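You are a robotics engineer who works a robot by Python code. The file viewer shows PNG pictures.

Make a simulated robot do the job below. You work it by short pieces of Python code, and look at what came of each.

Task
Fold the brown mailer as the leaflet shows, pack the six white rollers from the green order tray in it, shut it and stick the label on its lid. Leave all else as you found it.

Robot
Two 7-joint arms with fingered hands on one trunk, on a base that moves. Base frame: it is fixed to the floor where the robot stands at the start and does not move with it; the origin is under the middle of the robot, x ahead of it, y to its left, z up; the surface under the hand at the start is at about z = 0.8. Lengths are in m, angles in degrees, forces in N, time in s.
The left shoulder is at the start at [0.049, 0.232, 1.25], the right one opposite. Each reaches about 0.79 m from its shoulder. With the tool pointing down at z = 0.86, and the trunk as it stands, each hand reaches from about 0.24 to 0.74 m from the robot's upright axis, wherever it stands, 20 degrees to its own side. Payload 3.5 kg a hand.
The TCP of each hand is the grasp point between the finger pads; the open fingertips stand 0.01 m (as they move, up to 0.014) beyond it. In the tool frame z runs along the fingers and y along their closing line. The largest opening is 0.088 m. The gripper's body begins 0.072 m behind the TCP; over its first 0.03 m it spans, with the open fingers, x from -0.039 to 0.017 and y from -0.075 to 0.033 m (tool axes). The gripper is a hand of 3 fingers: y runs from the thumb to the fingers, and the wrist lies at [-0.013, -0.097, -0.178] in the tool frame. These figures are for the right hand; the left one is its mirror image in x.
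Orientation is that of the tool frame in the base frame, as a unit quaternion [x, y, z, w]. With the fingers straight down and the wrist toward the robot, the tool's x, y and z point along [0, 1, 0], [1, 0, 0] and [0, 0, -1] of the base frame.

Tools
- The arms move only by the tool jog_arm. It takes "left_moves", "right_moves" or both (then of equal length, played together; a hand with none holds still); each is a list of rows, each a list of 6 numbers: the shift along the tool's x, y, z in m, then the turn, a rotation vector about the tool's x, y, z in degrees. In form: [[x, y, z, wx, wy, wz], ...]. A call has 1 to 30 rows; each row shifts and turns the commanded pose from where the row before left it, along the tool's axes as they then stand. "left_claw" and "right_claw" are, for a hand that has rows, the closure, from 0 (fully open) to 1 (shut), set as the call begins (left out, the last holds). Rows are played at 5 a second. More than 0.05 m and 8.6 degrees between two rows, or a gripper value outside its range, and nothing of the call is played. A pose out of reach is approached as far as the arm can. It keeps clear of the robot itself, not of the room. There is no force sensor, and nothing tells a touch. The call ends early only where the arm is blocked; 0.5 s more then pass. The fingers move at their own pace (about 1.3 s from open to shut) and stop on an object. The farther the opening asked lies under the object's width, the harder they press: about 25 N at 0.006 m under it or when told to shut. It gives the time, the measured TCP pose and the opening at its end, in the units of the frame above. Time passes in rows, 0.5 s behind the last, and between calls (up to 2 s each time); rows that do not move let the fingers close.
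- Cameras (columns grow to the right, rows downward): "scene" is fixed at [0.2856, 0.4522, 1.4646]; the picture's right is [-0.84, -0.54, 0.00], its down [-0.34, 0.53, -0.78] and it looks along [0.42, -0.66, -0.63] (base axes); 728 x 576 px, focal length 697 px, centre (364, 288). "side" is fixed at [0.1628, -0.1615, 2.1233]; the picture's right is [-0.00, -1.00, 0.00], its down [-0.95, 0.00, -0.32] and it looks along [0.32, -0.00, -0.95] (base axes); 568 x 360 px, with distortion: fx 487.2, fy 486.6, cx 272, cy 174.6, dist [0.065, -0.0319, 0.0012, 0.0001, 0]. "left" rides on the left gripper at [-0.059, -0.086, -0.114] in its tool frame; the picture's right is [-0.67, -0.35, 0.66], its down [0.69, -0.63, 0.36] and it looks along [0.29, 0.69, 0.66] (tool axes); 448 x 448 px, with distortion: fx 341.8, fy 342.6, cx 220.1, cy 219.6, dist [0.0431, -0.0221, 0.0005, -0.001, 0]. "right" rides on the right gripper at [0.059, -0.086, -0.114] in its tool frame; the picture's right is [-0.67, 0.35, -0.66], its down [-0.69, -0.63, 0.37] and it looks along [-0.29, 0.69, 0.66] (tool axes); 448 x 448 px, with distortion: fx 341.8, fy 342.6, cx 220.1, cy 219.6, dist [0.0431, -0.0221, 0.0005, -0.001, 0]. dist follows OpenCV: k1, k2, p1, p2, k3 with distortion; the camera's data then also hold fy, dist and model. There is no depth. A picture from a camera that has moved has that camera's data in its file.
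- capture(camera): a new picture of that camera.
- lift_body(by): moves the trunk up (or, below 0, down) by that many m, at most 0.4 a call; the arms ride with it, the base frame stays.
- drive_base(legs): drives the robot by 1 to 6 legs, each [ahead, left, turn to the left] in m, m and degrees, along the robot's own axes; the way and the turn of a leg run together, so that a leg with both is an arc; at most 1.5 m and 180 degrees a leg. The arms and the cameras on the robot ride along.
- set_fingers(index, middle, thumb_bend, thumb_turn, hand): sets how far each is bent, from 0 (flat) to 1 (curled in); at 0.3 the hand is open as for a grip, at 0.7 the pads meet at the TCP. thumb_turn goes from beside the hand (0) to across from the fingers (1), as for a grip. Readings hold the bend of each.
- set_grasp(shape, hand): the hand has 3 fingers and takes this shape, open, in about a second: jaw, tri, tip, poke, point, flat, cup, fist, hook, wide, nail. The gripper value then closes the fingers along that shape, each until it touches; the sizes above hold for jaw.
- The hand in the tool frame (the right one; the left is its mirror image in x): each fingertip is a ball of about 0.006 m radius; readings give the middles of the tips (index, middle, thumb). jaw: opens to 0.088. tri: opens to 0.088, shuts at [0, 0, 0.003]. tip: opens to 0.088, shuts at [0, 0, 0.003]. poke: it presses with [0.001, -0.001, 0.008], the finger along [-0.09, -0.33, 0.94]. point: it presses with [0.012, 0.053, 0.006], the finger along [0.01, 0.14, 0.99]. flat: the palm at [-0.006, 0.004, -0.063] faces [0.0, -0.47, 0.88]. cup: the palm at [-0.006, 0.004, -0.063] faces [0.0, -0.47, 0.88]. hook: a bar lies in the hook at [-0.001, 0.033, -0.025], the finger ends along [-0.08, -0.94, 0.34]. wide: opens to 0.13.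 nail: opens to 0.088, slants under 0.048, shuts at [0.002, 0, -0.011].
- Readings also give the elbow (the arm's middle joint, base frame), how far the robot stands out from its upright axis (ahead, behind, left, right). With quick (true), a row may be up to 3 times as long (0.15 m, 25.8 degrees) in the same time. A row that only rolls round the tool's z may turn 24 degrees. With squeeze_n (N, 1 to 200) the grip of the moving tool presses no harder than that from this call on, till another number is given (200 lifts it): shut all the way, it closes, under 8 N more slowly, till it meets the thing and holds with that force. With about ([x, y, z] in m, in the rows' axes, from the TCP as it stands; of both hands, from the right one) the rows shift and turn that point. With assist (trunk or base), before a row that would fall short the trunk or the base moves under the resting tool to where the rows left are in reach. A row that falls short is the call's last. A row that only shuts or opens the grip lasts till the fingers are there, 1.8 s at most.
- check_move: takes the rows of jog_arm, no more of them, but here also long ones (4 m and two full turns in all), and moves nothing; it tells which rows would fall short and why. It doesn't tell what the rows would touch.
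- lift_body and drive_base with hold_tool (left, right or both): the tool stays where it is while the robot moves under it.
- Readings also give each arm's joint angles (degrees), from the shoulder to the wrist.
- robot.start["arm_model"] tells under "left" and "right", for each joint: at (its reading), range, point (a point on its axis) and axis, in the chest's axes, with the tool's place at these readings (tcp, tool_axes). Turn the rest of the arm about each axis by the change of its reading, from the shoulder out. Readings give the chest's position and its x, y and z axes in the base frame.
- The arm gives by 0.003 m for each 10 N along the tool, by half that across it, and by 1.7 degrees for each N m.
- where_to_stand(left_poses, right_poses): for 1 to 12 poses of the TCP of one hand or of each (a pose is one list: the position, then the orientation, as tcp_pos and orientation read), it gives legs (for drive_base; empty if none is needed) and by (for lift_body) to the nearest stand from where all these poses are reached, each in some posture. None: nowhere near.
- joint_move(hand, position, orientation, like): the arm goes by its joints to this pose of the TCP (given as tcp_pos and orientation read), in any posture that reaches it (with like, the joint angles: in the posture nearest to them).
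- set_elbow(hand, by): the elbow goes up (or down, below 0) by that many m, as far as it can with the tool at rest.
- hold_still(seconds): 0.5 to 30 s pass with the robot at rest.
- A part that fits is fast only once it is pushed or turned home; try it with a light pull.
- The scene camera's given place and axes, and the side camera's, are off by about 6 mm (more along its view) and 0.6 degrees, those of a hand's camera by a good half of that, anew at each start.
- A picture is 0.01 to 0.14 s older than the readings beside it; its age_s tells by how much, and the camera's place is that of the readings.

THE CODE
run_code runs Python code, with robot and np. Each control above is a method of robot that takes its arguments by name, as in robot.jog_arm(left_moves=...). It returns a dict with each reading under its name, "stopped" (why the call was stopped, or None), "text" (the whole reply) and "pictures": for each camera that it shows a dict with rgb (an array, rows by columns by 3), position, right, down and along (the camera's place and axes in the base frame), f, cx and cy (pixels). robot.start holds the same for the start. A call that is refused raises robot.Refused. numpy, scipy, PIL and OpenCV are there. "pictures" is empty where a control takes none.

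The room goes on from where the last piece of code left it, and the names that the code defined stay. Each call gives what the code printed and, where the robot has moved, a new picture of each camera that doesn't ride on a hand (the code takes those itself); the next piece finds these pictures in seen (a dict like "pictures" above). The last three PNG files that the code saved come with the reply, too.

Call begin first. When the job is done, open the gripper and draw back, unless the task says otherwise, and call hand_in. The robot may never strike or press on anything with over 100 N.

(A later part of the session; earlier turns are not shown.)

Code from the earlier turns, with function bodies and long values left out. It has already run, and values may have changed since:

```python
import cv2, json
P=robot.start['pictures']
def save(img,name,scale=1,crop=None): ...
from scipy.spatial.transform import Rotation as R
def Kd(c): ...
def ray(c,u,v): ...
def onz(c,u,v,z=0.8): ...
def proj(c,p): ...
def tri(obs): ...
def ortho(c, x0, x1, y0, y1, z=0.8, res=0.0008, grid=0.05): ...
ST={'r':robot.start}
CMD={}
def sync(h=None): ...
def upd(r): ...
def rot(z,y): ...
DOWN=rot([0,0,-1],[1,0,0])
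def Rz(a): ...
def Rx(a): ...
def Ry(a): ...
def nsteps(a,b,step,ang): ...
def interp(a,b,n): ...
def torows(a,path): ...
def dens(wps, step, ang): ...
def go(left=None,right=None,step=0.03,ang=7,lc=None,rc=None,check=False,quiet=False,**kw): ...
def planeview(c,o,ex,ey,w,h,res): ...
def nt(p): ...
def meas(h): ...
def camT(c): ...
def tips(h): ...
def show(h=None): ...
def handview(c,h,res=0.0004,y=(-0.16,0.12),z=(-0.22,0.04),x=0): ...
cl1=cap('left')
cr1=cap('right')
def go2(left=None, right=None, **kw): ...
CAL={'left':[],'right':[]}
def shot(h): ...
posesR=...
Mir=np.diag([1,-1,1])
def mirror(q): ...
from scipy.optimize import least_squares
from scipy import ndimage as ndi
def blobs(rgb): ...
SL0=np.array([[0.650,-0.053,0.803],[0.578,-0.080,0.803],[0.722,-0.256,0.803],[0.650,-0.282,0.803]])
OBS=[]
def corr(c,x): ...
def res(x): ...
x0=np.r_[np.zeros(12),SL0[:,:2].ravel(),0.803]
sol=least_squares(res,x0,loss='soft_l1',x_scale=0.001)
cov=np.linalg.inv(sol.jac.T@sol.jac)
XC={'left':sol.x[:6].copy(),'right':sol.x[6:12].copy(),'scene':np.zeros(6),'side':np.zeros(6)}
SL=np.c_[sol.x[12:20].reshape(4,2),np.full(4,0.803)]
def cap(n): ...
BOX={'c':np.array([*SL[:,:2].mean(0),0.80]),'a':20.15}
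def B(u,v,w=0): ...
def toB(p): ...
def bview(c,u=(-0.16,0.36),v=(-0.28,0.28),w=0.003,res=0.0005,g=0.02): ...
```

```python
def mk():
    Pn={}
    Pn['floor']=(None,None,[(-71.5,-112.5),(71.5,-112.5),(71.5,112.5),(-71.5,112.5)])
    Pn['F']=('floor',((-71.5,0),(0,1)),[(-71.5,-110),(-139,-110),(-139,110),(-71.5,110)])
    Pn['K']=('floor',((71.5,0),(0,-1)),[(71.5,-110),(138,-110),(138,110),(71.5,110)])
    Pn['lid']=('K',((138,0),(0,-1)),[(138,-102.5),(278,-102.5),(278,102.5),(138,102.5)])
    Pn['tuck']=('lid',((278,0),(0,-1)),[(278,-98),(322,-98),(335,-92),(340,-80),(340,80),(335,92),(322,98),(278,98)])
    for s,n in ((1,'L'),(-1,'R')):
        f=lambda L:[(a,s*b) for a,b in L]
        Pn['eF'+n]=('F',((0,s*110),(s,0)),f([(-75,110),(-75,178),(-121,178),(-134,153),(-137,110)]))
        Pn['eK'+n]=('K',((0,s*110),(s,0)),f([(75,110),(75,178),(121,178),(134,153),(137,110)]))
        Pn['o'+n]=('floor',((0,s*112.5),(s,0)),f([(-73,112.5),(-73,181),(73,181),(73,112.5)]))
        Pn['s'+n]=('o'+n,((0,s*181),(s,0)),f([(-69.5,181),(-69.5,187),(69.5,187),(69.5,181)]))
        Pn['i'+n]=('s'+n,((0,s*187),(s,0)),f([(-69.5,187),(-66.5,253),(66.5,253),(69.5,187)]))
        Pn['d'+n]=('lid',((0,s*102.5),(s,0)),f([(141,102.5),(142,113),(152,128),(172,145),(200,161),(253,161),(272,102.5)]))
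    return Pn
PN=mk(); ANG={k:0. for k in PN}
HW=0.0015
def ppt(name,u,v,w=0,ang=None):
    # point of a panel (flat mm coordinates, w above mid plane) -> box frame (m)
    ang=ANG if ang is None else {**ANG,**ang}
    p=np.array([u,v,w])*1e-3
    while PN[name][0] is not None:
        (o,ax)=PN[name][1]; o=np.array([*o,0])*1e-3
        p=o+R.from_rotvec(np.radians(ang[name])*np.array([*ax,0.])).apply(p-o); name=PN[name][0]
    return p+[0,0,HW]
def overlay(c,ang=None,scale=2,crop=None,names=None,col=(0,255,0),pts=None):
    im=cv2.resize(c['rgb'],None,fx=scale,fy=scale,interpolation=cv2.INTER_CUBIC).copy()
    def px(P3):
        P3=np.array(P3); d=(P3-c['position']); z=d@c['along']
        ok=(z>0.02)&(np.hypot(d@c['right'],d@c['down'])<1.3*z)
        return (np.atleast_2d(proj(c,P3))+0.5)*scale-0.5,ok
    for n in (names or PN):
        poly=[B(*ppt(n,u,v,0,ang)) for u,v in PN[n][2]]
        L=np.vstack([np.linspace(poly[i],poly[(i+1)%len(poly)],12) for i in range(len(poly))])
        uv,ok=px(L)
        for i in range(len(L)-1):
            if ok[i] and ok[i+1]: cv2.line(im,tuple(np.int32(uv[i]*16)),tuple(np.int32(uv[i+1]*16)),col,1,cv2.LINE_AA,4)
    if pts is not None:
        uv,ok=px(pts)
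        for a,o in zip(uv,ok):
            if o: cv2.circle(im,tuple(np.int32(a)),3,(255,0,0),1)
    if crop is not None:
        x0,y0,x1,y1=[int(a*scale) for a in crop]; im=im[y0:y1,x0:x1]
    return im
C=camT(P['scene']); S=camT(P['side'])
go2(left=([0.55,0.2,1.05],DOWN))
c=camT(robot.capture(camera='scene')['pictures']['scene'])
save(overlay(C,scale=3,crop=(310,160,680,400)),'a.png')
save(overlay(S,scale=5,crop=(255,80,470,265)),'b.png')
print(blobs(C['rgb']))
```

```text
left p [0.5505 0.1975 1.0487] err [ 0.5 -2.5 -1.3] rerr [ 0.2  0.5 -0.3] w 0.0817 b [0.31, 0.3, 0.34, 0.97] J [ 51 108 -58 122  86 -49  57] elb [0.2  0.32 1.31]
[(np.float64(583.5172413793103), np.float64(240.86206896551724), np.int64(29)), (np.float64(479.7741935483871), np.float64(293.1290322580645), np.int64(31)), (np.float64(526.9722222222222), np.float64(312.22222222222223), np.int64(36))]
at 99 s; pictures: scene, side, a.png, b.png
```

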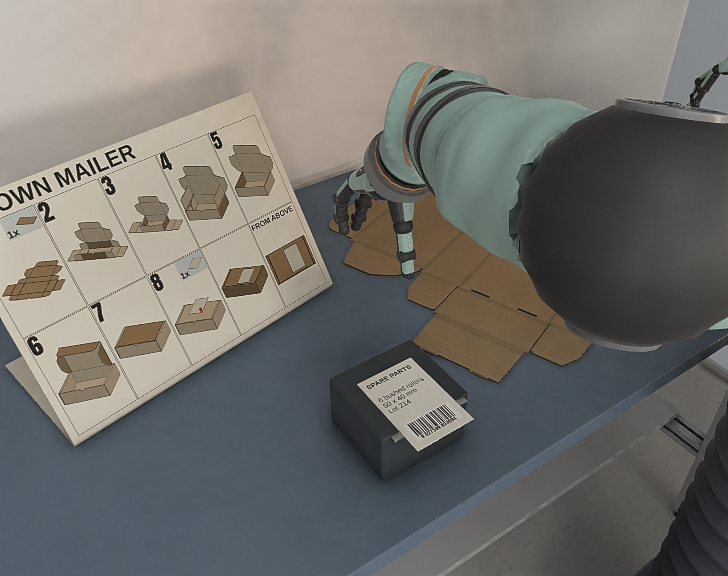

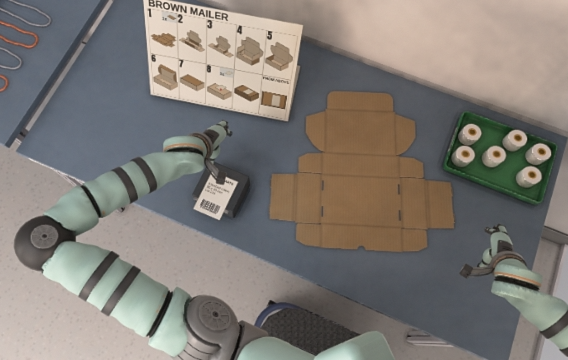

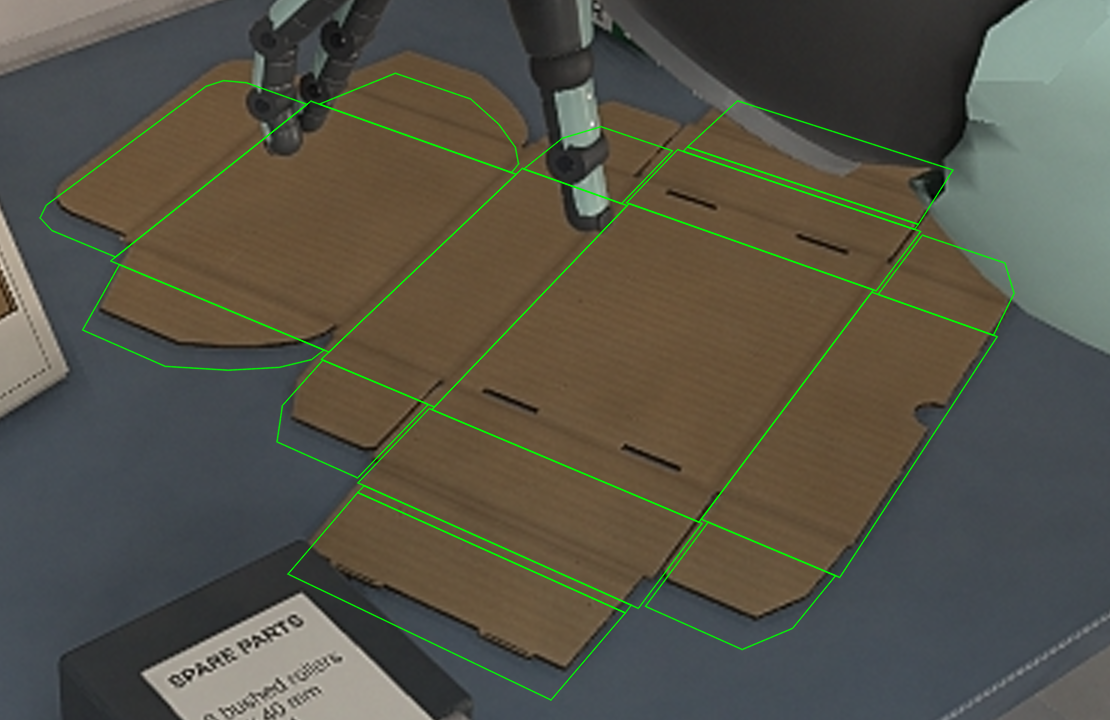

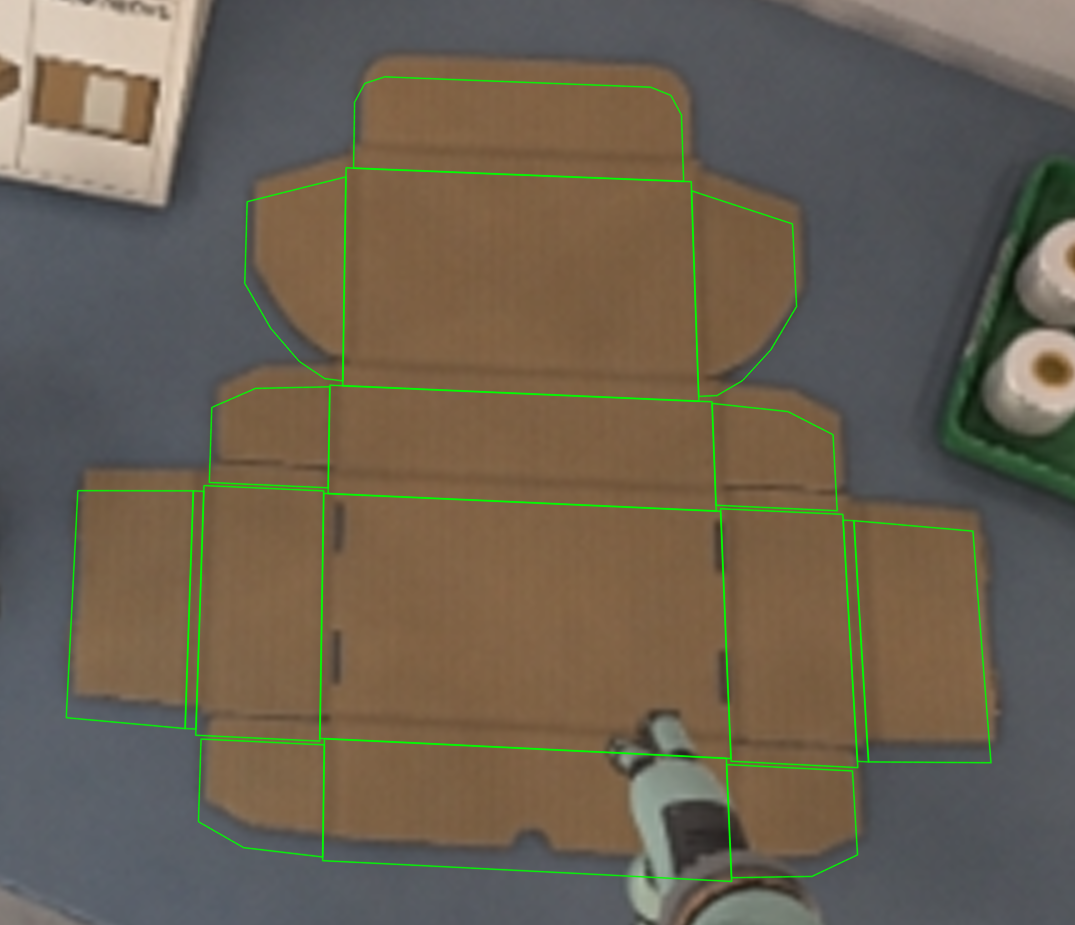

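```python
def fitfixed(c,pairs,extra=[]):
    def f(x):
        cc=corr(c,x); o=[]
        for p,uv in pairs+extra: o+=list(proj(cc,p)-uv)
        return np.r_[o,x[:3]/0.012,x[3:]/0.015]
    s=least_squares(f,np.zeros(6),x_scale=0.001); print(np.round(f(s.x),1)); return s.x
def bp(u,v): return B(u*1e-3,v*1e-3,0.003)
g=lambda x,y:np.array([310+(x+.5)/3-.5,160+(y+.5)/3-.5])
pairs=[(bp(38,106.7),g(510,401)),(bp(-38,106.7),g(652,457)),(bp(38,-106.7),g(692,200)),(bp(-38,-106.7),g(823,244)),(bp(253,161),g(100,310)),(bp(-66.5,253),g(568,665)),(bp(253,-161),g(408,52))]
ex_=[]
for d,dx,dy in ((0.34,0.001,-0.0095),(0.42,0.0025,-0.009)):
    p=C['position']+d*C['along']+0.04*C['down']; ex_.append((p,proj(C,p+dx*C['right']+dy*C['down'])))
XC['scene']=fitfixed(C,pairs,ex_)
g=lambda x,y:np.array([255+(x+.5)/5-.5,80+(y+.5)/5-.5])
pairs=[(bp(38,106.7),g(339,527)),(bp(-38,106.7),g(337,657)),(bp(38,-106.7),g(718,546)),(bp(-38,-106.7),g(723,676)),(bp(253,161),g(255,183)),(bp(253,-161),g(801,204)),(bp(-66.5,253),g(74,695)),(bp(-66.5,-253),g(993,741)),(bp(66.5,-253),g(978,512)),(bp(66.5,253),g(85,470))]
XC['side']=fitfixed(S,pairs); print(XC)
def fine(h,pose,tol=0.0007,n=3,**kw):
    # settle on a pose in free air
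    for i in range(n):
        sync(h)
        if np.linalg.norm(CMD[h][0]-pose[0])<tol and np.degrees((CMD[h][1].inv()*pose[1]).magnitude())<0.5: break
        go(**{h:[pose,pose]},step=0.004,quiet=True,**kw)
    show(h)
qh=Rz(20.15)*DOWN
r=upd(robot.set_grasp(shape='jaw',hand='left'))
go2(left=[([0.6,0.0,1.0],qh),(B(0,0,0.05),qh)])
go2(left=(B(0,0,0.02),qh),step=0.008)
print(tips('left'))
for i in range(5):
    go(left=(CMD['left'][0]+[0,0,-0.001],None)); print('   ',tips('left')[:,2])
```

```text
[ 0.6 -0.2  0.3 -0.   0.   0.1 -0.3  0.  -0.2 -0.3 -0.3  0.4 -0.1  0.
  0.5  0.4 -0.6 -0.6  0.3  0.6 -0.8 -0.2 -0.7  0.9]
[ 0.1  0.3  0.1  0.2 -0.   0.1 -0.1  0.2 -0.1 -0.4 -0.4  0.  -0.1 -0.
  0.4  0.1 -0.  -0.2  0.  -0.2 -0.1  0.2 -0.5 -0.4 -0.2 -0.1]
{'left': array([-0.    , -0.005 , -0.0057,  0.0023,  0.0014, -0.0001]), 'right': array([ 0.0001,  0.0005,  0.0049,  0.0011,  0.0072, -0.0026]), 'scene': array([ 0.003 ,  0.0075, -0.0101, -0.0026, -0.0111,  0.0132]), 'side': array([-0.0012,  0.0029, -0.0061, -0.0063, -0.0024, -0.002 ])}
left p [ 0.6464 -0.169   0.8497] err [ 2.  -0.8 -0.3] rerr [ 0.2 -0.1 -0.1] w 0.0817 b [0.31, 0.3, 0.34, 0.97] J [ 66  23 -79  82  59 -99 131] elb [0.44 0.07 1.1 ]
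left p [ 0.6439 -0.1676  0.8225] err [-0.5  0.5  2.5] rerr [ 0.2 -0.1 -0.1] w 0.0817 b [0.31, 0.3, 0.34, 0.97] J [ 64  21 -80  79  55 -95 130] elb [0.44 0.06 1.09]
[[ 0.6901 -0.1563  0.8198]
 [ 0.688  -0.1419  0.8184]
 [ 0.597  -0.1846  0.8212]]
left p [ 0.6452 -0.1689  0.8203] err [ 0.8 -0.8  1.3] rerr [ 0.3 -0.2 -0.1] w 0.0817 b [0.31, 0.3, 0.34, 0.97] J [ 64  21 -80  78  55 -94 130] elb [0.44 0.06 1.09]
    [0.8177 0.8163 0.8188]
left p [ 0.6451 -0.1691  0.8204] err [ 0.8 -0.9  2.4] rerr [ 0.3 -0.2 -0.1] w 0.0817 b [0.31, 0.3, 0.34, 0.97] J [ 64  21 -80  78  55 -94 130] elb [0.44 0.06 1.09]
    [0.8178 0.8164 0.8189]
left p [ 0.6442 -0.1675  0.8185] err [-0.2  0.6  1.5] rerr [ 0.2 -0.2 -0.1] w 0.0817 b [0.31, 0.3, 0.34, 0.97] J [ 64  21 -80  79  55 -94 130] elb [0.44 0.06 1.09]
    [0.8159 0.8144 0.8171]
left p [ 0.644  -0.1671  0.8184] err [-0.4  1.1  2.4] rerr [ 0.3 -0.2 -0.1] w 0.0817 b [0.31, 0.3, 0.34, 0.97] J [ 64  21 -80  78  55 -94 130] elb [0.44 0.06 1.09]
    [0.8158 0.8144 0.8169]
left p [ 0.6443 -0.1675  0.8179] err [-0.1  0.6  2.9] rerr [ 0.3 -0.2 -0.1] w 0.0817 b [0.31, 0.3, 0.34, 0.97] J [ 64  21 -81  78  54 -94 130] elb [0.44 0.06 1.09]
    [0.8153 0.8139 0.8164]
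at 110 s; pictures: scene, side
```

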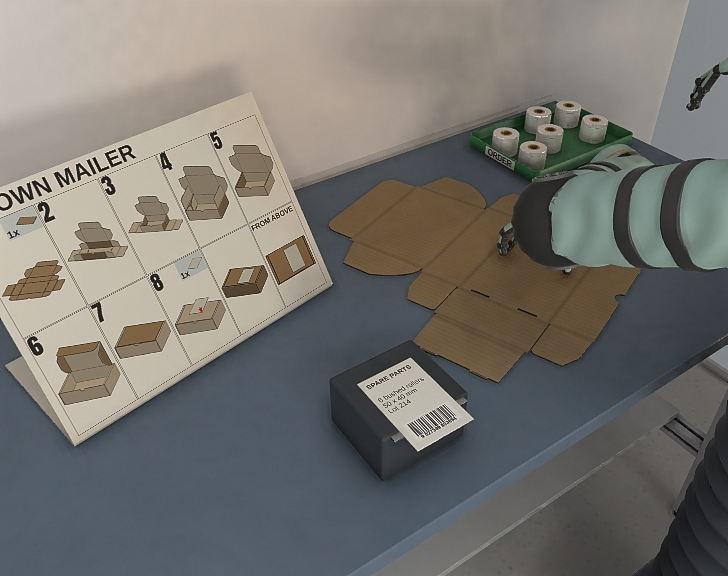

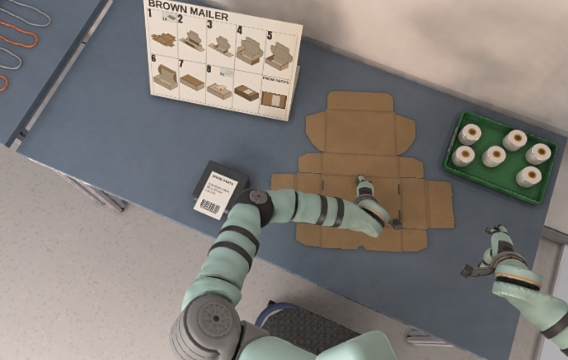

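```python
for i in range(9):
    go(left=(CMD['left'][0]+[0,0,-0.001],None),quiet=True); print('%.4f'%CMD['left'][0][2],meas('left')[0],tips('left')[:,2],ST['r']['left_fingertips'],ST['r']['left_bend'])
```

```text
0.8140 [ 0.644  -0.1688  0.8165] [0.8139 0.8125 0.815 ] [[-0.0052, 0.0473, 0.0028], [0.009, 0.0502, 0.0043], [0.0002, -0.0499, 0.0012]] [0.31, 0.3, 0.34, 0.97]
0.8130 [ 0.6439 -0.169   0.8166] [0.814  0.8126 0.8151] [[-0.0052, 0.0473, 0.0028], [0.009, 0.0502, 0.0043], [0.0002, -0.0499, 0.0012]] [0.31, 0.3, 0.34, 0.97]
0.8120 [ 0.6442 -0.167   0.814 ] [0.8114 0.81   0.8125] [[-0.0052, 0.0473, 0.0028], [0.009, 0.0502, 0.0043], [0.0002, -0.0499, 0.0012]] [0.31, 0.3, 0.34, 0.97]
0.8110 [ 0.6442 -0.1671  0.8119] [0.8092 0.8078 0.8106] [[-0.0052, 0.0473, 0.0028], [0.009, 0.0502, 0.0043], [0.0002, -0.0499, 0.0012]] [0.31, 0.3, 0.34, 0.97]
0.8100 [ 0.6441 -0.1666  0.8116] [0.8092 0.808  0.81  ] [[-0.0052, 0.0473, 0.0028], [0.0092, 0.0493, 0.004], [0.0002, -0.0499, 0.0012]] [0.31, 0.3, 0.34, 0.97]
0.8090 [ 0.6431 -0.1681  0.8118] [0.8094 0.8093 0.8102] [[-0.0052, 0.0473, 0.0028], [0.0091, 0.0493, 0.0029], [0.0002, -0.0499, 0.0012]] [0.31, 0.3, 0.34, 0.97]
0.8080 [ 0.6438 -0.1676  0.8119] [0.8097 0.8104 0.8101] [[-0.0052, 0.0473, 0.0028], [0.0086, 0.0505, 0.0022], [0.0002, -0.0499, 0.0012]] [0.31, 0.29, 0.34, 0.97]
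0.8070 [ 0.6433 -0.1677  0.8118] [0.8097 0.8092 0.8098] [[-0.0052, 0.0473, 0.0028], [0.0093, 0.0497, 0.0034], [0.0002, -0.0499, 0.0012]] [0.31, 0.3, 0.34, 0.97]
0.8060 [ 0.6429 -0.1679  0.8118] [0.8099 0.8094 0.8096] [[-0.0052, 0.0473, 0.0028], [0.0093, 0.0497, 0.0034], [0.0002, -0.0499, 0.0012]] [0.31, 0.3, 0.34, 0.97]
at 118 s; pictures: scene, side
```

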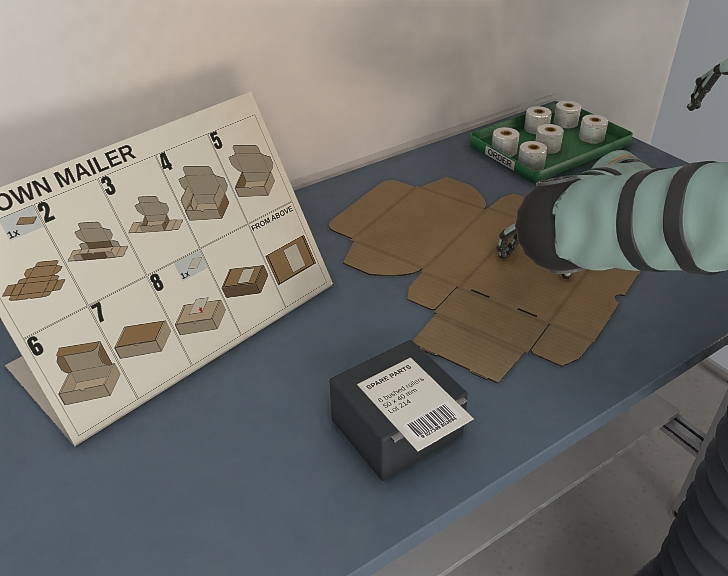

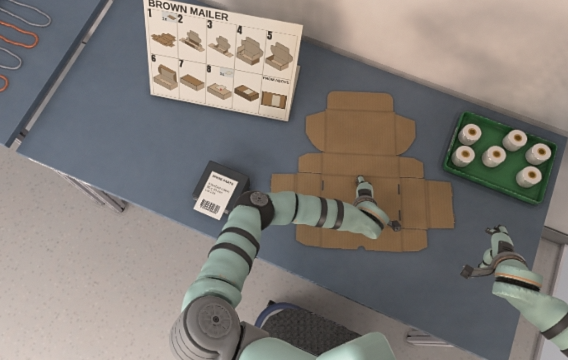

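```python
go(left=(CMD['left'][0]+[0,0,0.001],None))
p0=CMD['left'][0].copy()
go(left=(p0+[-0.037,0.001,0],Rz(-10)*CMD['left'][1]),step=0.005,ang=1.5)
BOX['c']=BOX['c']+[-0.037,0.001,0];BOX['a']-=10
print(tips('left'))
save(overlay(cap('side'),scale=4,crop=(200,80,520,290)),'a.png')
```

```text
left p [ 0.6428 -0.1677  0.8123] err [-1.6  0.5  5.3] rerr [ 0.5 -1.1 -0.1] w 0.0814 b [0.31, 0.3, 0.35, 0.97] J [ 63  20 -81  77  53 -93 130] elb [0.44 0.06 1.08]
left p [ 0.6083 -0.1665  0.8114] err [0.9 0.7 4.4] rerr [ 0.1 -1.   0.3] w 0.0815 b [0.31, 0.3, 0.35, 0.97] J [ 62  26 -84  89  50 -92 128] elb [0.43 0.09 1.08]
[[ 0.6558 -0.1629  0.8094]
 [ 0.6562 -0.1479  0.8096]
 [ 0.5592 -0.1753  0.8093]]
at 123 s; pictures: scene, side, a.png
```

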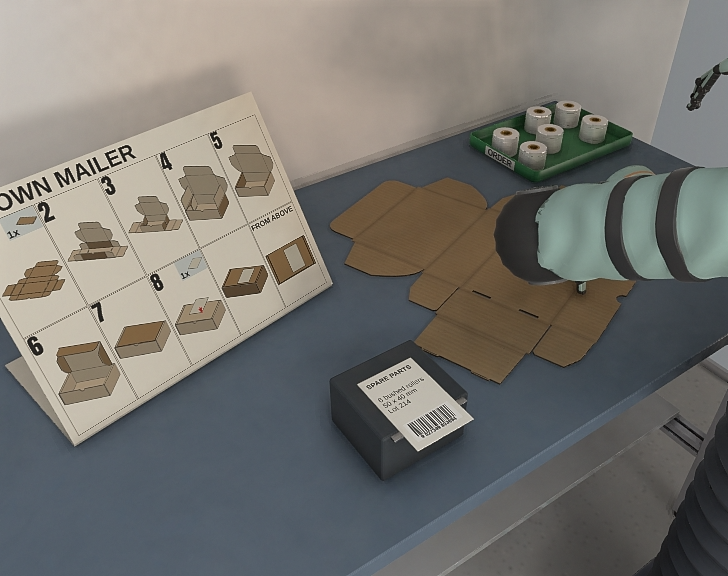

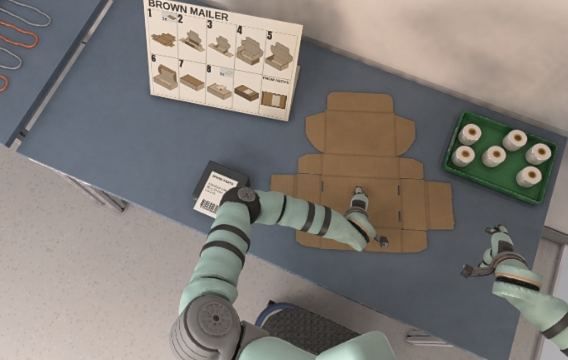

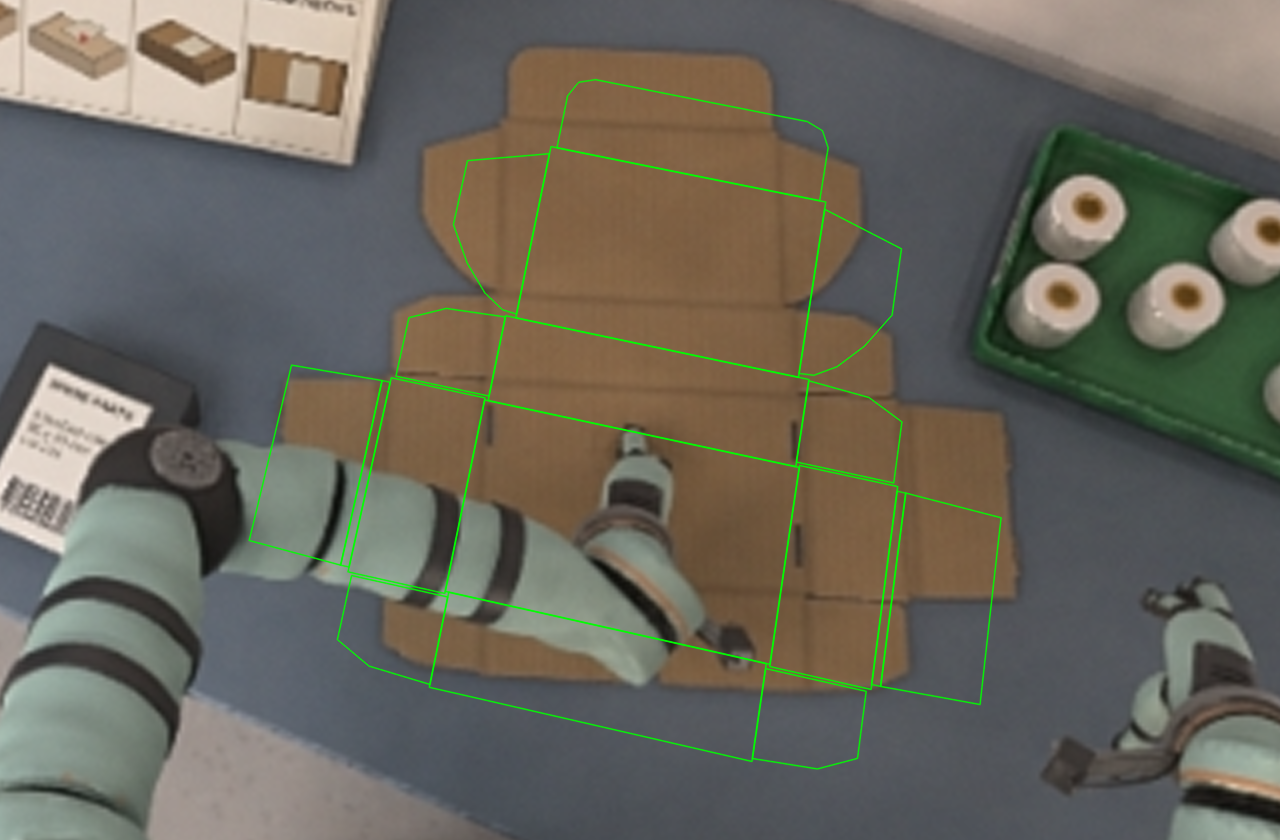

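```python
go(left=(CMD['left'][0]+[0,0,0.03],None),step=0.01)
r=upd(robot.set_fingers(index=0.08,middle=0.12,thumb_bend=0.1,thumb_turn=0.97,hand='left')); print(r['left_fingertips'],r['left_bend'])
def findslots(cams,tol=0.025):
    found=[]
    for c in cams:
        bl_=blobs(c['rgb'])
        for u0,v0 in ((38,106.7),(-38,106.7),(38,-106.7),(-38,-106.7)):
            s=bp(u0,v0); best=None
            for u,v,a in bl_:
                p=onz(c,u,v,0.8025); d=np.linalg.norm(p-s)
                if d<tol and (best is None or d<best[0]): best=(d,p)
            if best: found.append((np.array([u0,v0])*1e-3,best[1][:2]))
    return found
def fitbox(found):
    A=np.array([f[0] for f in found]);Q=np.array([f[1] for f in found])
    a0=A-A.mean(0);q0=Q-Q.mean(0)
    th=np.arctan2((a0[:,0]*q0[:,1]-a0[:,1]*q0[:,0]).sum(),(a0*q0).sum())
    Rm=np.array([[np.cos(th),-np.sin(th)],[np.sin(th),np.cos(th)]])
    c=Q.mean(0)-Rm@A.mean(0)
    BOX['c']=np.array([*c,0.8]);BOX['a']=float(np.degrees(th)); print('BOX',BOX,len(found),np.round((A@Rm.T+c-Q)*1000,1).tolist())
BOX['c']=np.array([0.642,-0.168,0.8]);BOX['a']=20
c=cap('left'); save(c['rgb'],'a.png',2)
f=findslots([c,cap('scene')]); fitbox(f)
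print(tips('left'))
```

```text
left p [ 0.6061 -0.1669  0.8385] err [-1.3  0.3  1.5] rerr [ 0.2 -0.1  0.1] w 0.0816 b [0.31, 0.3, 0.34, 0.97] J [ 64  28 -83  94  54 -95 128] elb [0.44 0.1  1.1 ]
[[-0.0063, 0.0651, -0.0055], [0.0092, 0.0748, -0.0049], [-0.0054, -0.0633, -0.0057]] [0.16, 0.12, 0.04, 0.99]
BOX {'c': array([ 0.6406, -0.1685,  0.8   ]), 'a': 19.658461312855778} 3 [[0.2, -0.3], [0.1, 0.2], [-0.3, 0.1]]
[[ 0.6713 -0.1615  0.844 ]
 [ 0.6781 -0.1445  0.8435]
 [ 0.5448 -0.1834  0.8439]]
at 127 s; pictures: scene, side, a.png
```

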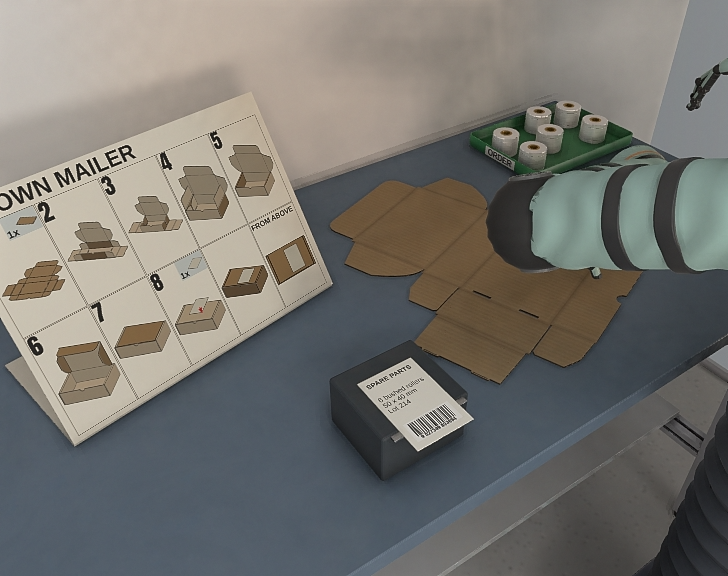

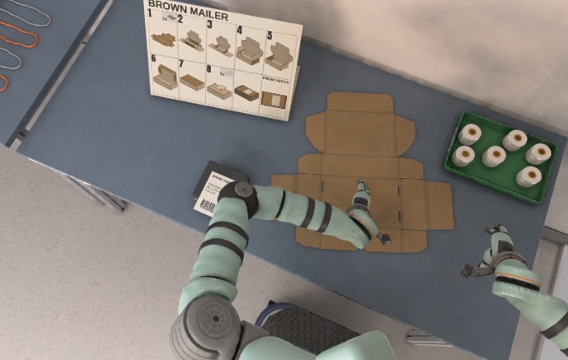

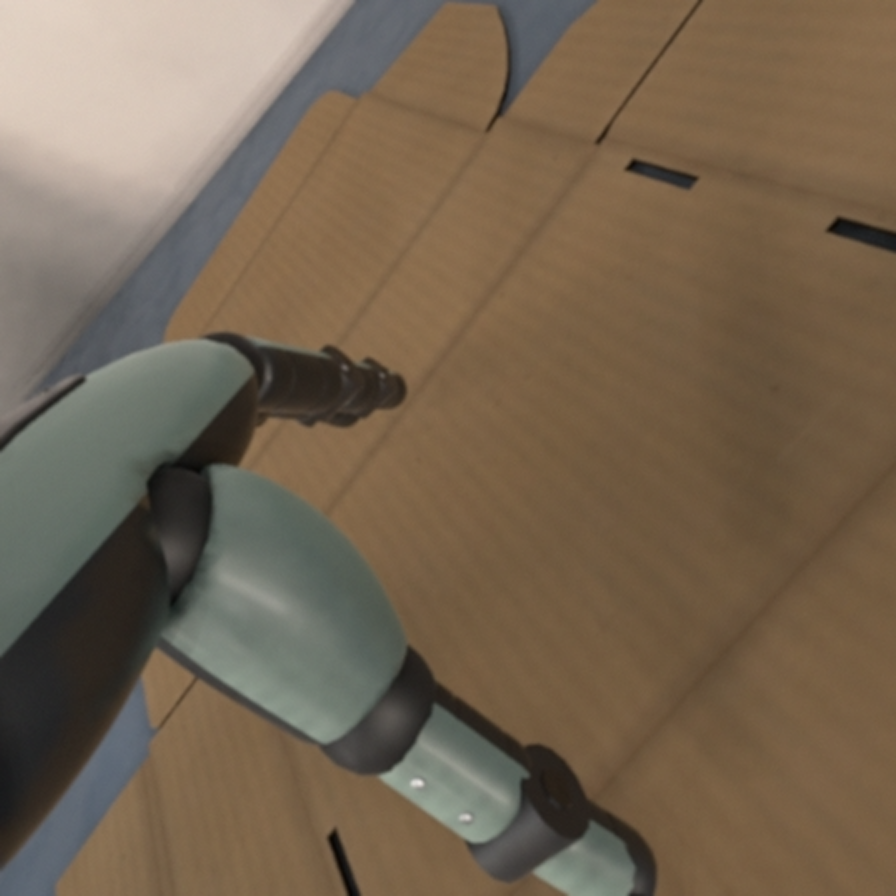

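```python
qh=Rz(19.7)*DOWN
go(left=[(B(0.02,0,0.03),qh),(B(0.02,0,0.01),qh)],step=0.01)
go(left=(B(0.02,0,-0.001),qh),step=0.003); print(tips('left'))
def drag(h,c1,a1,step=0.005,ang=1.5):
    p,q=CMD[h]; c0=BOX['c'].copy();a0=BOX['a']; c1=np.array([c1[0],c1[1],0.8])
    w=[]
    for s in np.linspace(0,1,5)[1:]:
        Rr=Rz((a1-a0)*s); w.append((c0+(c1-c0)*s+Rr.apply(p-c0),Rr*q))
    go(**{h:w},step=step,ang=ang); BOX['c']=c1;BOX['a']=a1
drag('left',[0.605,-0.167],10)
print(tips('left'))
save(overlay(cap('side'),scale=4,crop=(200,80,520,290)),'a.png')
```

```text
left p [ 0.6586 -0.1619  0.8116] err [-0.8 -0.1  1.6] rerr [0.  0.  0.1] w 0.1225 b [0.08, 0.12, 0.16, 0.99] J [ 64  20 -80  74  53 -89 126] elb [0.43 0.06 1.09]
left p [ 0.6587 -0.1601  0.8034] err [-0.7  1.6  4.4] rerr [-0.2  0.2 -0.3] w 0.1229 b [0.08, 0.12, 0.1, 0.91] J [ 64  20 -82  73  53 -87 126] elb [0.44 0.06 1.09]
[[ 0.7311 -0.144   0.8171]
 [ 0.7262 -0.1266  0.808 ]
 [ 0.6005 -0.1881  0.8082]]
left p [ 0.6246 -0.1634  0.8034] err [-0.1  0.1  4.4] rerr [-0.3  0.2  0. ] w 0.121 b [0.08, 0.11, 0.18, 0.88] J [ 62  25 -84  84  49 -86 123] elb [0.43 0.08 1.08]
[[ 0.6986 -0.1593  0.8172]
 [ 0.6969 -0.1417  0.8085]
 [ 0.5652 -0.1863  0.8081]]
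at 132 s; pictures: scene, side, a.png
```

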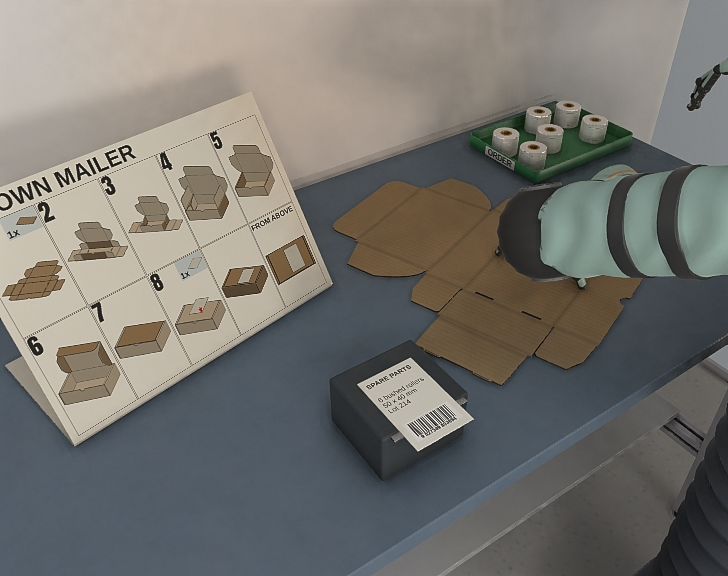

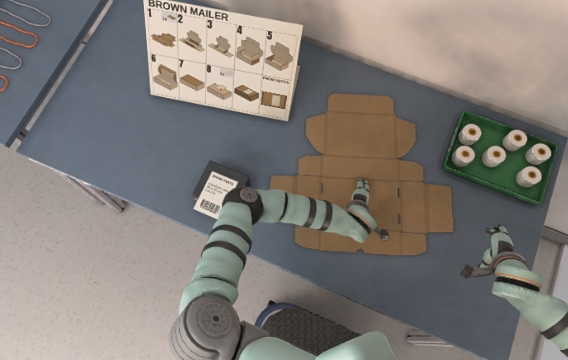

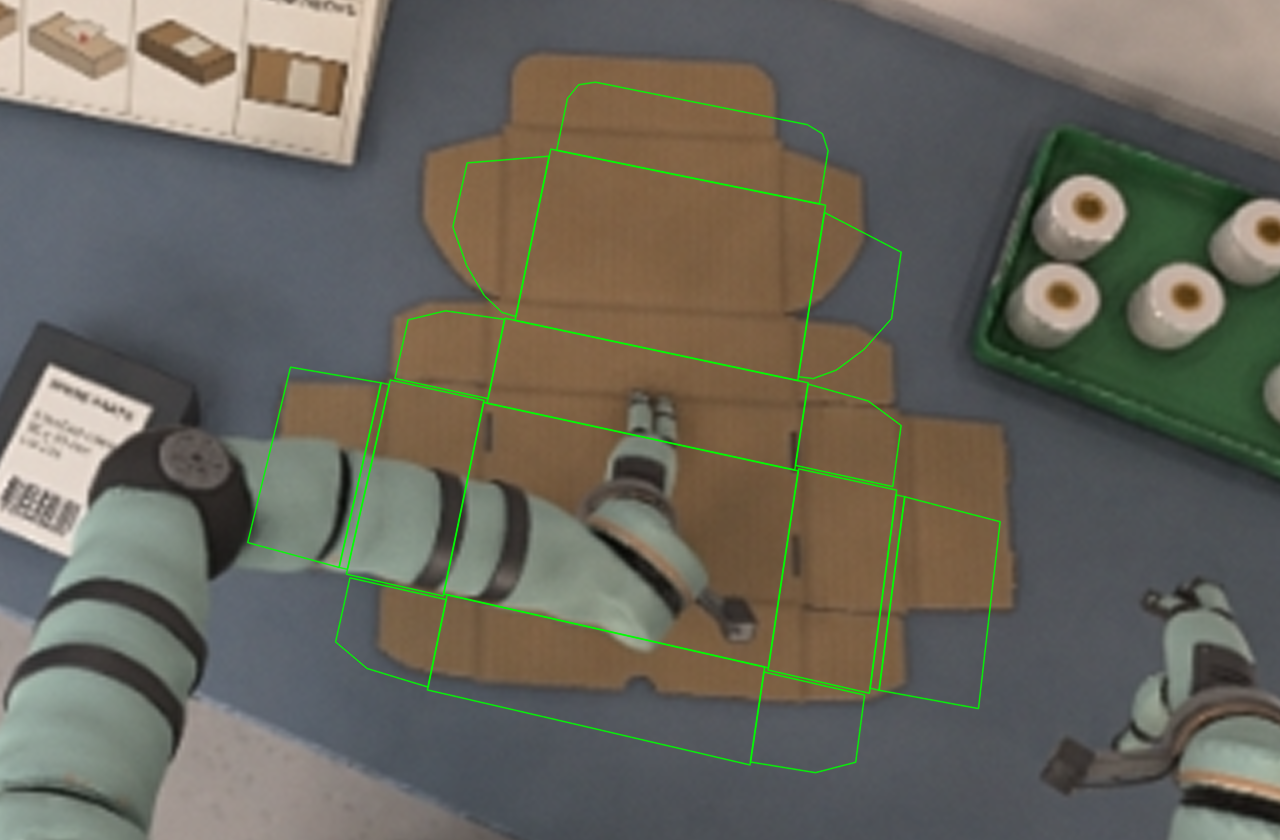

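```python
go(left=(CMD['left'][0]+[0,0,0.05],None),step=0.01)
r=upd(robot.set_grasp(shape='jaw',hand='left'))
BOX['c']=np.array([0.635,-0.168,0.8]);BOX['a']=19
def QB(yaw=0,pitch=0,roll=0):
    # fingers down, tool y along box heading+yaw; pitch tips the fingers forward; roll about tool y
    return Rz(BOX['a']+yaw)*Ry(-pitch)*Rx(roll)*DOWN
go(left=[(B(0.03,0.06,0.08),QB(-30)),(B(0.03,0.06,0.06),QB(-75))])
r=upd(robot.set_grasp(shape='nail',hand='right'))
go(right=[CMD['right']]*5,rc=0.5); print(ST['r']['right_fingertips'])
r=upd(robot.set_fingers(index=0.95,hand='right')); r=upd(robot.hold_still(seconds=1)); print(r['right_fingertips'],r['right_bend'])
go2(right=[(B(-0.12,-0.12,0.15),QB(0)),(B(-0.13,-0.035,0.06),QB(0))])
cl=cap('left');cr=cap('right')
fitbox(findslots([cl,cr,cap('scene')]))
save(np.hstack([overlay(cl),overlay(cr,pts=tips('right'))]),'a.png')
```

```text
left p [ 0.6238 -0.1639  0.851 ] err [-0.9 -0.4  2. ] rerr [-0.2  0.1  0. ] w 0.1209 b [0.08, 0.12, 0.2, 0.87] J [ 66  29 -81  92  56 -93 125] elb [0.44 0.1  1.11]
left p [ 0.6436 -0.1022  0.8619] err [-0.3 -0.7  1.9] rerr [-0.2  0.1 -0.2] w 0.0821 b [0.3, 0.3, 0.35, 0.97] J [  78   47 -100   86   94  -23    5] elb [0.44 0.17 1.2 ]
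right p [ 0.5792 -0.4532  0.9994] err [-0.8 -3.2 -0.6] rerr [-0.1  0.1 -0. ] w 0.0432 b [0.58, 0.93, 0.38, 1.0] J [ 59  78 -62 128  70 -80  96] elb [ 0.33 -0.7   1.22]
[[0.0011, 0.0264, -0.0117], [-0.0069, -0.0025, -0.0387], [0.0, -0.0292, -0.0107]]
[[0.0045, -0.0113, -0.0407], [-0.0069, -0.0025, -0.0387], [0.0, -0.0292, -0.0107]] [0.95, 0.93, 0.38, 1.0]
right p [ 0.5275 -0.2407  0.8593] err [ 4.   2.7 -0.7] rerr [-0.3 -0.   0. ] w 0.0202 b [0.95, 0.93, 0.38, 1.0] J [ 53  37 -76 116  46 -89 102] elb [ 0.4  -0.57  1.08]
BOX {'c': array([ 0.6358, -0.169 ,  0.8   ]), 'a': 19.371787275291357} 7 [[0.4, 0.8], [0.1, 0.7], [0.3, -1.1], [1.2, -0.6], [-0.5, 0.1], [-0.4, -0.3], [-1.2, 0.5]]
at 147 s; pictures: scene, side, a.png
```

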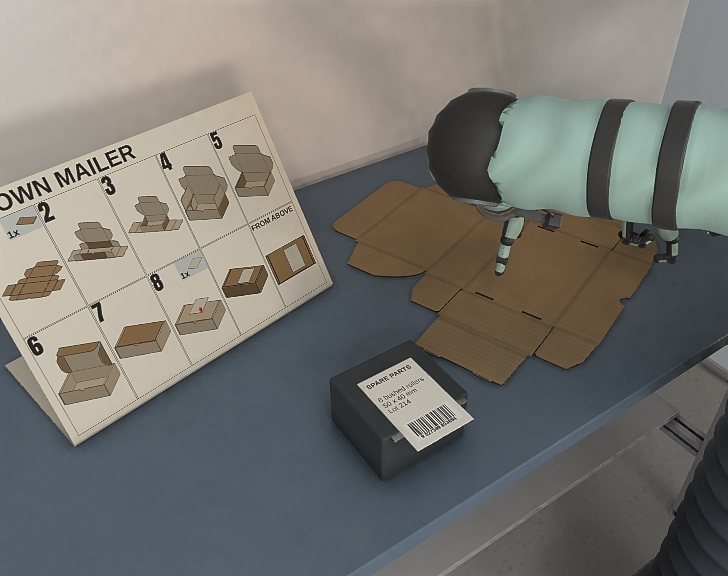

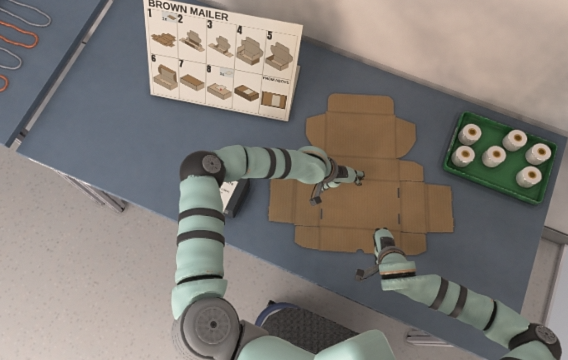

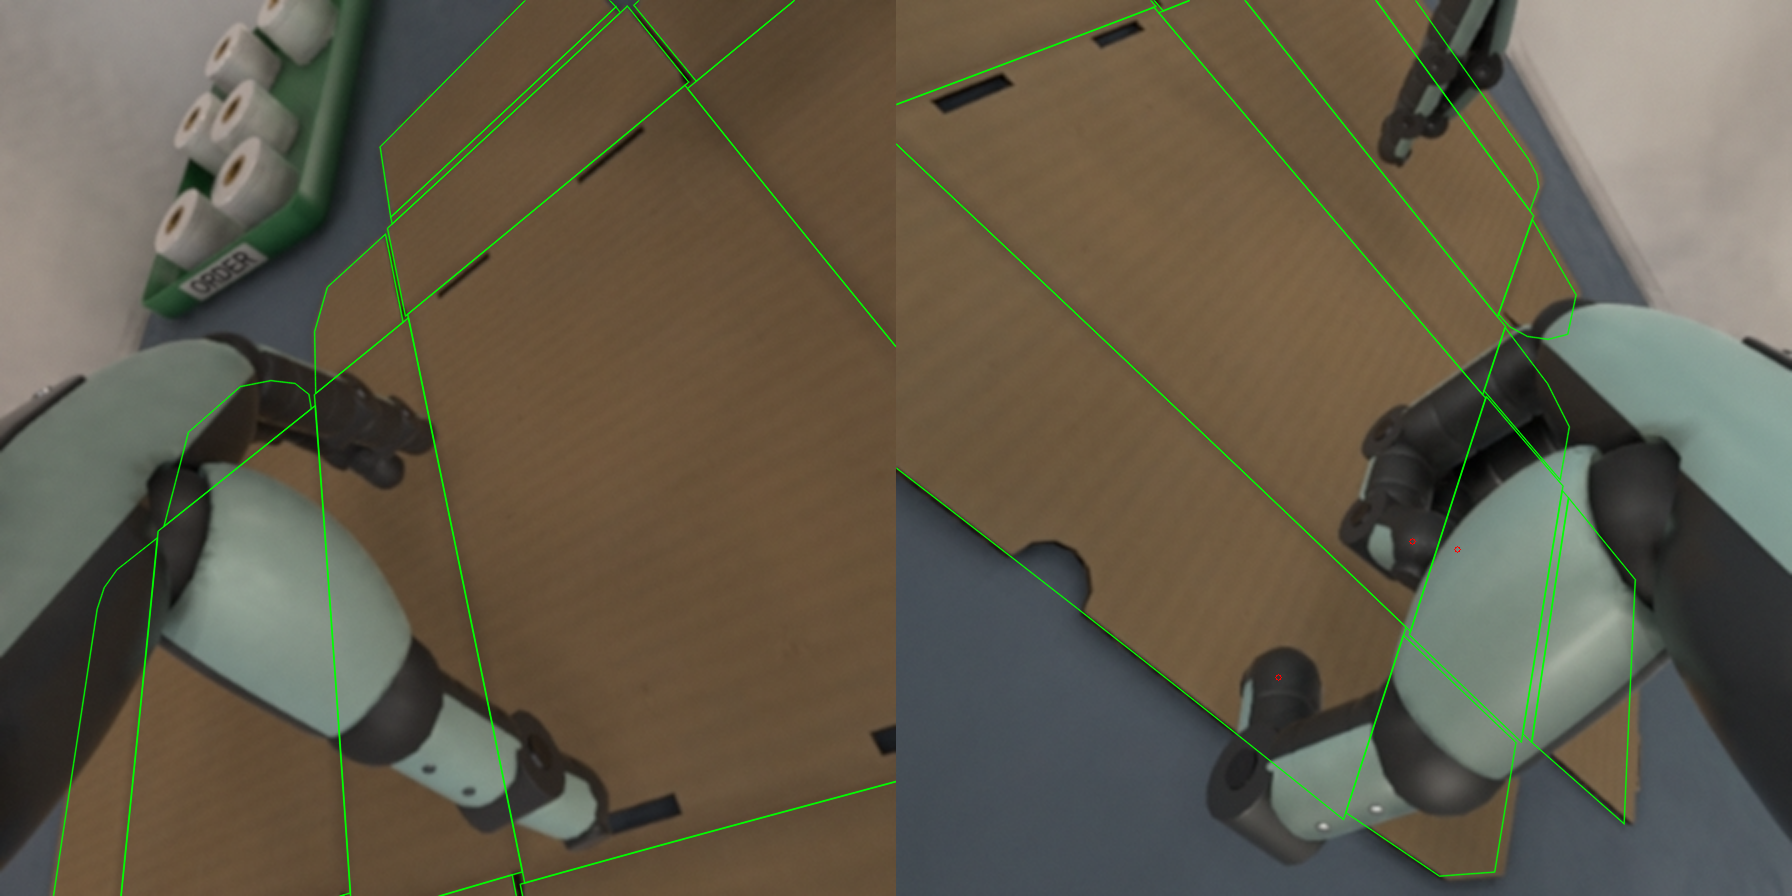

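```python
def at(p,q,pt): return (np.array(p)-q.apply(pt),q)
def tipsB(h): return np.round(np.array([toB(t) for t in tips(h)])*1000,1)
go(left=[(B(0.035,0.046,0.03),QB(-75))],step=0.015)
go(left=[(B(0.035,0.046,0.0065),QB(-75))],step=0.004); print(tipsB('left'))
TH=np.array([0,-0.0292,-0.0107])
go(right=at(B(-0.155,-0.04,0.025),QB(0),TH),step=0.01); print(tipsB('right')[2])
fine('right',at(B(-0.155,-0.04,0.015),QB(0),TH)); print(tipsB('right')[2])
for i in range(8):
    go(right=(CMD['right'][0]+[0,0,-0.001],None),quiet=True); print('%.4f'%(CMD['right'][0][2]+0.0107),tipsB('right')[2],ST['r']['right_fingertips'][2],ST['r']['right_bend'])
cr=cap('right'); save(overlay(cr,pts=tips('right')),'a.png')
```

```text
left p [ 0.6552 -0.1137  0.8308] err [1.7 0.3 0.8] rerr [0.  0.  0.1] w 0.0821 b [0.3, 0.3, 0.35, 0.97] J [ 75  41 -99  78  94 -22   2] elb [0.44 0.15 1.17]
left p [ 0.6545 -0.1134  0.8099] err [1.  0.7 3.4] rerr [-0.5 -0.4 -0. ] w 0.0817 b [0.3, 0.3, 0.35, 0.97] J [ 72  40 -98  76  95 -20  -2] elb [0.44 0.14 1.15]
[[44.4 -3.5  8.5]
 [57.6  0.2  8.6]
 [23.  94.4  7.6]]
right p [ 0.5314 -0.245   0.8155] err [1.  3.5 1.2] rerr [-0.4  0.   0.2] w 0.0202 b [0.95, 0.93, 0.38, 1.0] J [ 51  36 -79 109  38 -80  98] elb [ 0.4  -0.57  1.06]
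[-152.9  -37.    26.3]
right p [ 0.5296 -0.2496  0.8046] err [-0.7 -1.1  0.3] rerr [-0.4  0.  -0. ] w 0.0202 b [0.95, 0.93, 0.38, 1.0] J [ 50  36 -80 107  36 -78  98] elb [ 0.39 -0.56  1.06]
[-156.   -40.7   15.4]
0.8140 [-156.   -40.9   15.3] [0.0, -0.0292, -0.0107] [0.95, 0.93, 0.38, 1.0]
0.8130 [-156.   -40.9   15.3] [0.0, -0.0292, -0.0107] [0.95, 0.93, 0.38, 1.0]
0.8120 [-155.2  -42.3   11.9] [0.0, -0.0292, -0.0107] [0.95, 0.93, 0.38, 1.0]
0.8110 [-154.3  -42.9   11.5] [0.0, -0.0292, -0.0107] [0.95, 0.93, 0.38, 1.0]
0.8100 [-155.6  -42.     9.9] [0.0, -0.0292, -0.0107] [0.95, 0.93, 0.38, 1.0]
0.8090 [-154.6  -41.9   10.9] [0.0, -0.0292, -0.0107] [0.95, 0.93, 0.38, 1.0]
0.8080 [-154.8  -42.4   10.8] [0.0, -0.0292, -0.0107] [0.95, 0.93, 0.38, 1.0]
0.8070 [-155.1  -41.8    8.3] [0.0, -0.0292, -0.0107] [0.95, 0.93, 0.38, 1.0]
at 160 s; pictures: scene, side, a.png
```

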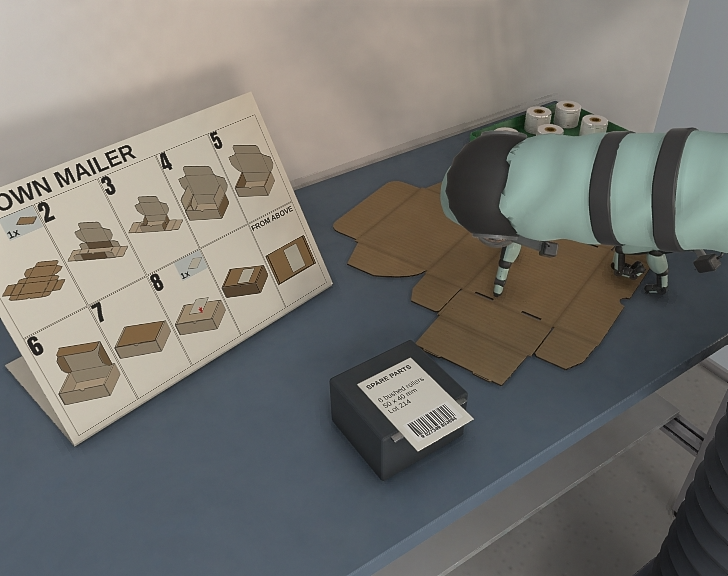

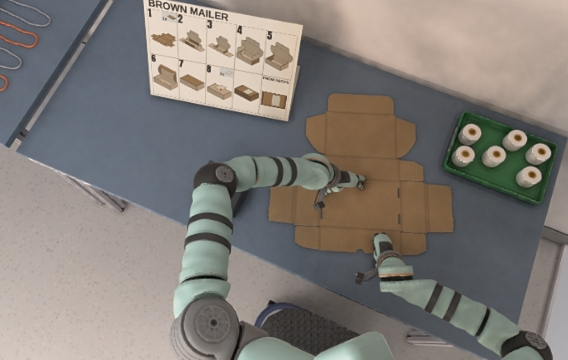

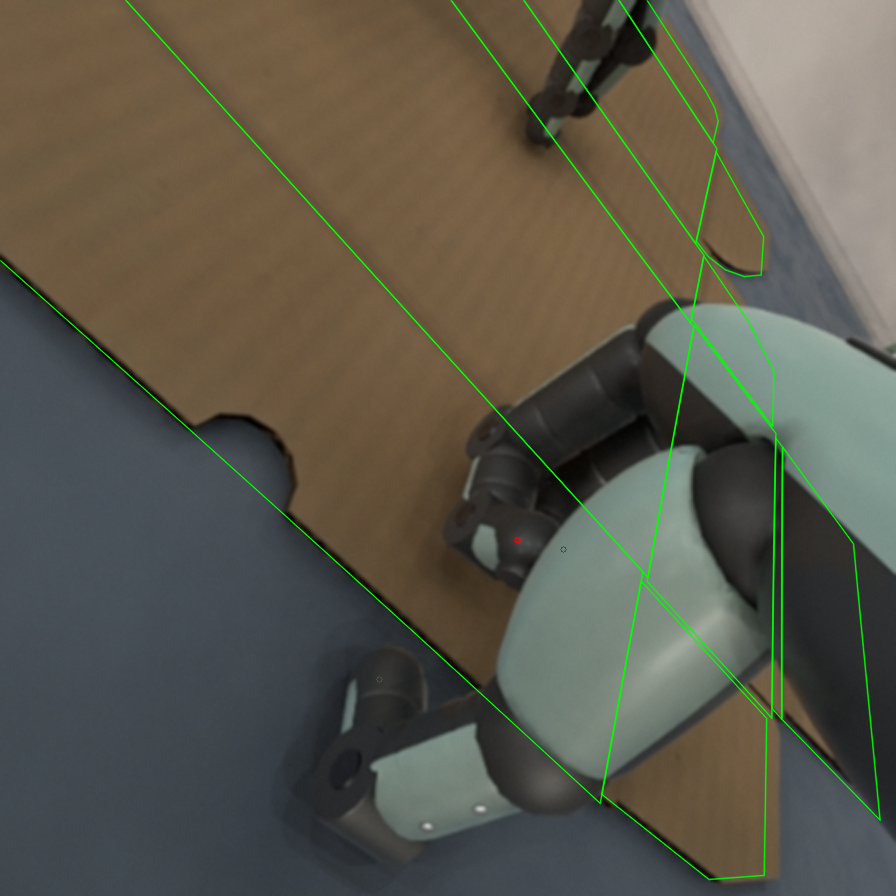

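```python
for i in range(5):
    go(right=(CMD['right'][0]+[0,0,-0.001],None),quiet=True); print('%.4f'%(CMD['right'][0][2]+0.0107),tipsB('right')[2],ST['r']['right_fingertips'][2],ST['r']['right_bend'])
    if ST['r']['right_fingertips'][2][2]<-0.0118: break
show('right')
```

```text
0.8060 [-155.1  -42.     8.3] [0.0, -0.0292, -0.0107] [0.95, 0.93, 0.38, 1.0]
0.8050 [-156.8  -42.2    6.8] [0.0, -0.0292, -0.0107] [0.95, 0.93, 0.38, 1.0]
0.8040 [-156.   -42.9    7.6] [-0.0009, -0.0284, -0.0115] [0.95, 0.93, 0.38, 1.0]
0.8030 [-155.   -42.6    8.2] [-0.0009, -0.0284, -0.0115] [0.95, 0.93, 0.38, 1.0]
0.8020 [-155.   -41.3    8.1] [0.0004, -0.0288, -0.0114] [0.95, 0.93, 0.38, 1.0]
right p [ 0.5304 -0.2502  0.7965] err [ 0.1 -1.7  5.2] rerr [-0.3  0.2  0.1] w 0.0203 b [0.95, 0.93, 0.38, 1.0] J [ 49  36 -80 106  35 -77  97] elb [ 0.39 -0.56  1.05]
at 162 s; pictures: scene, side
```

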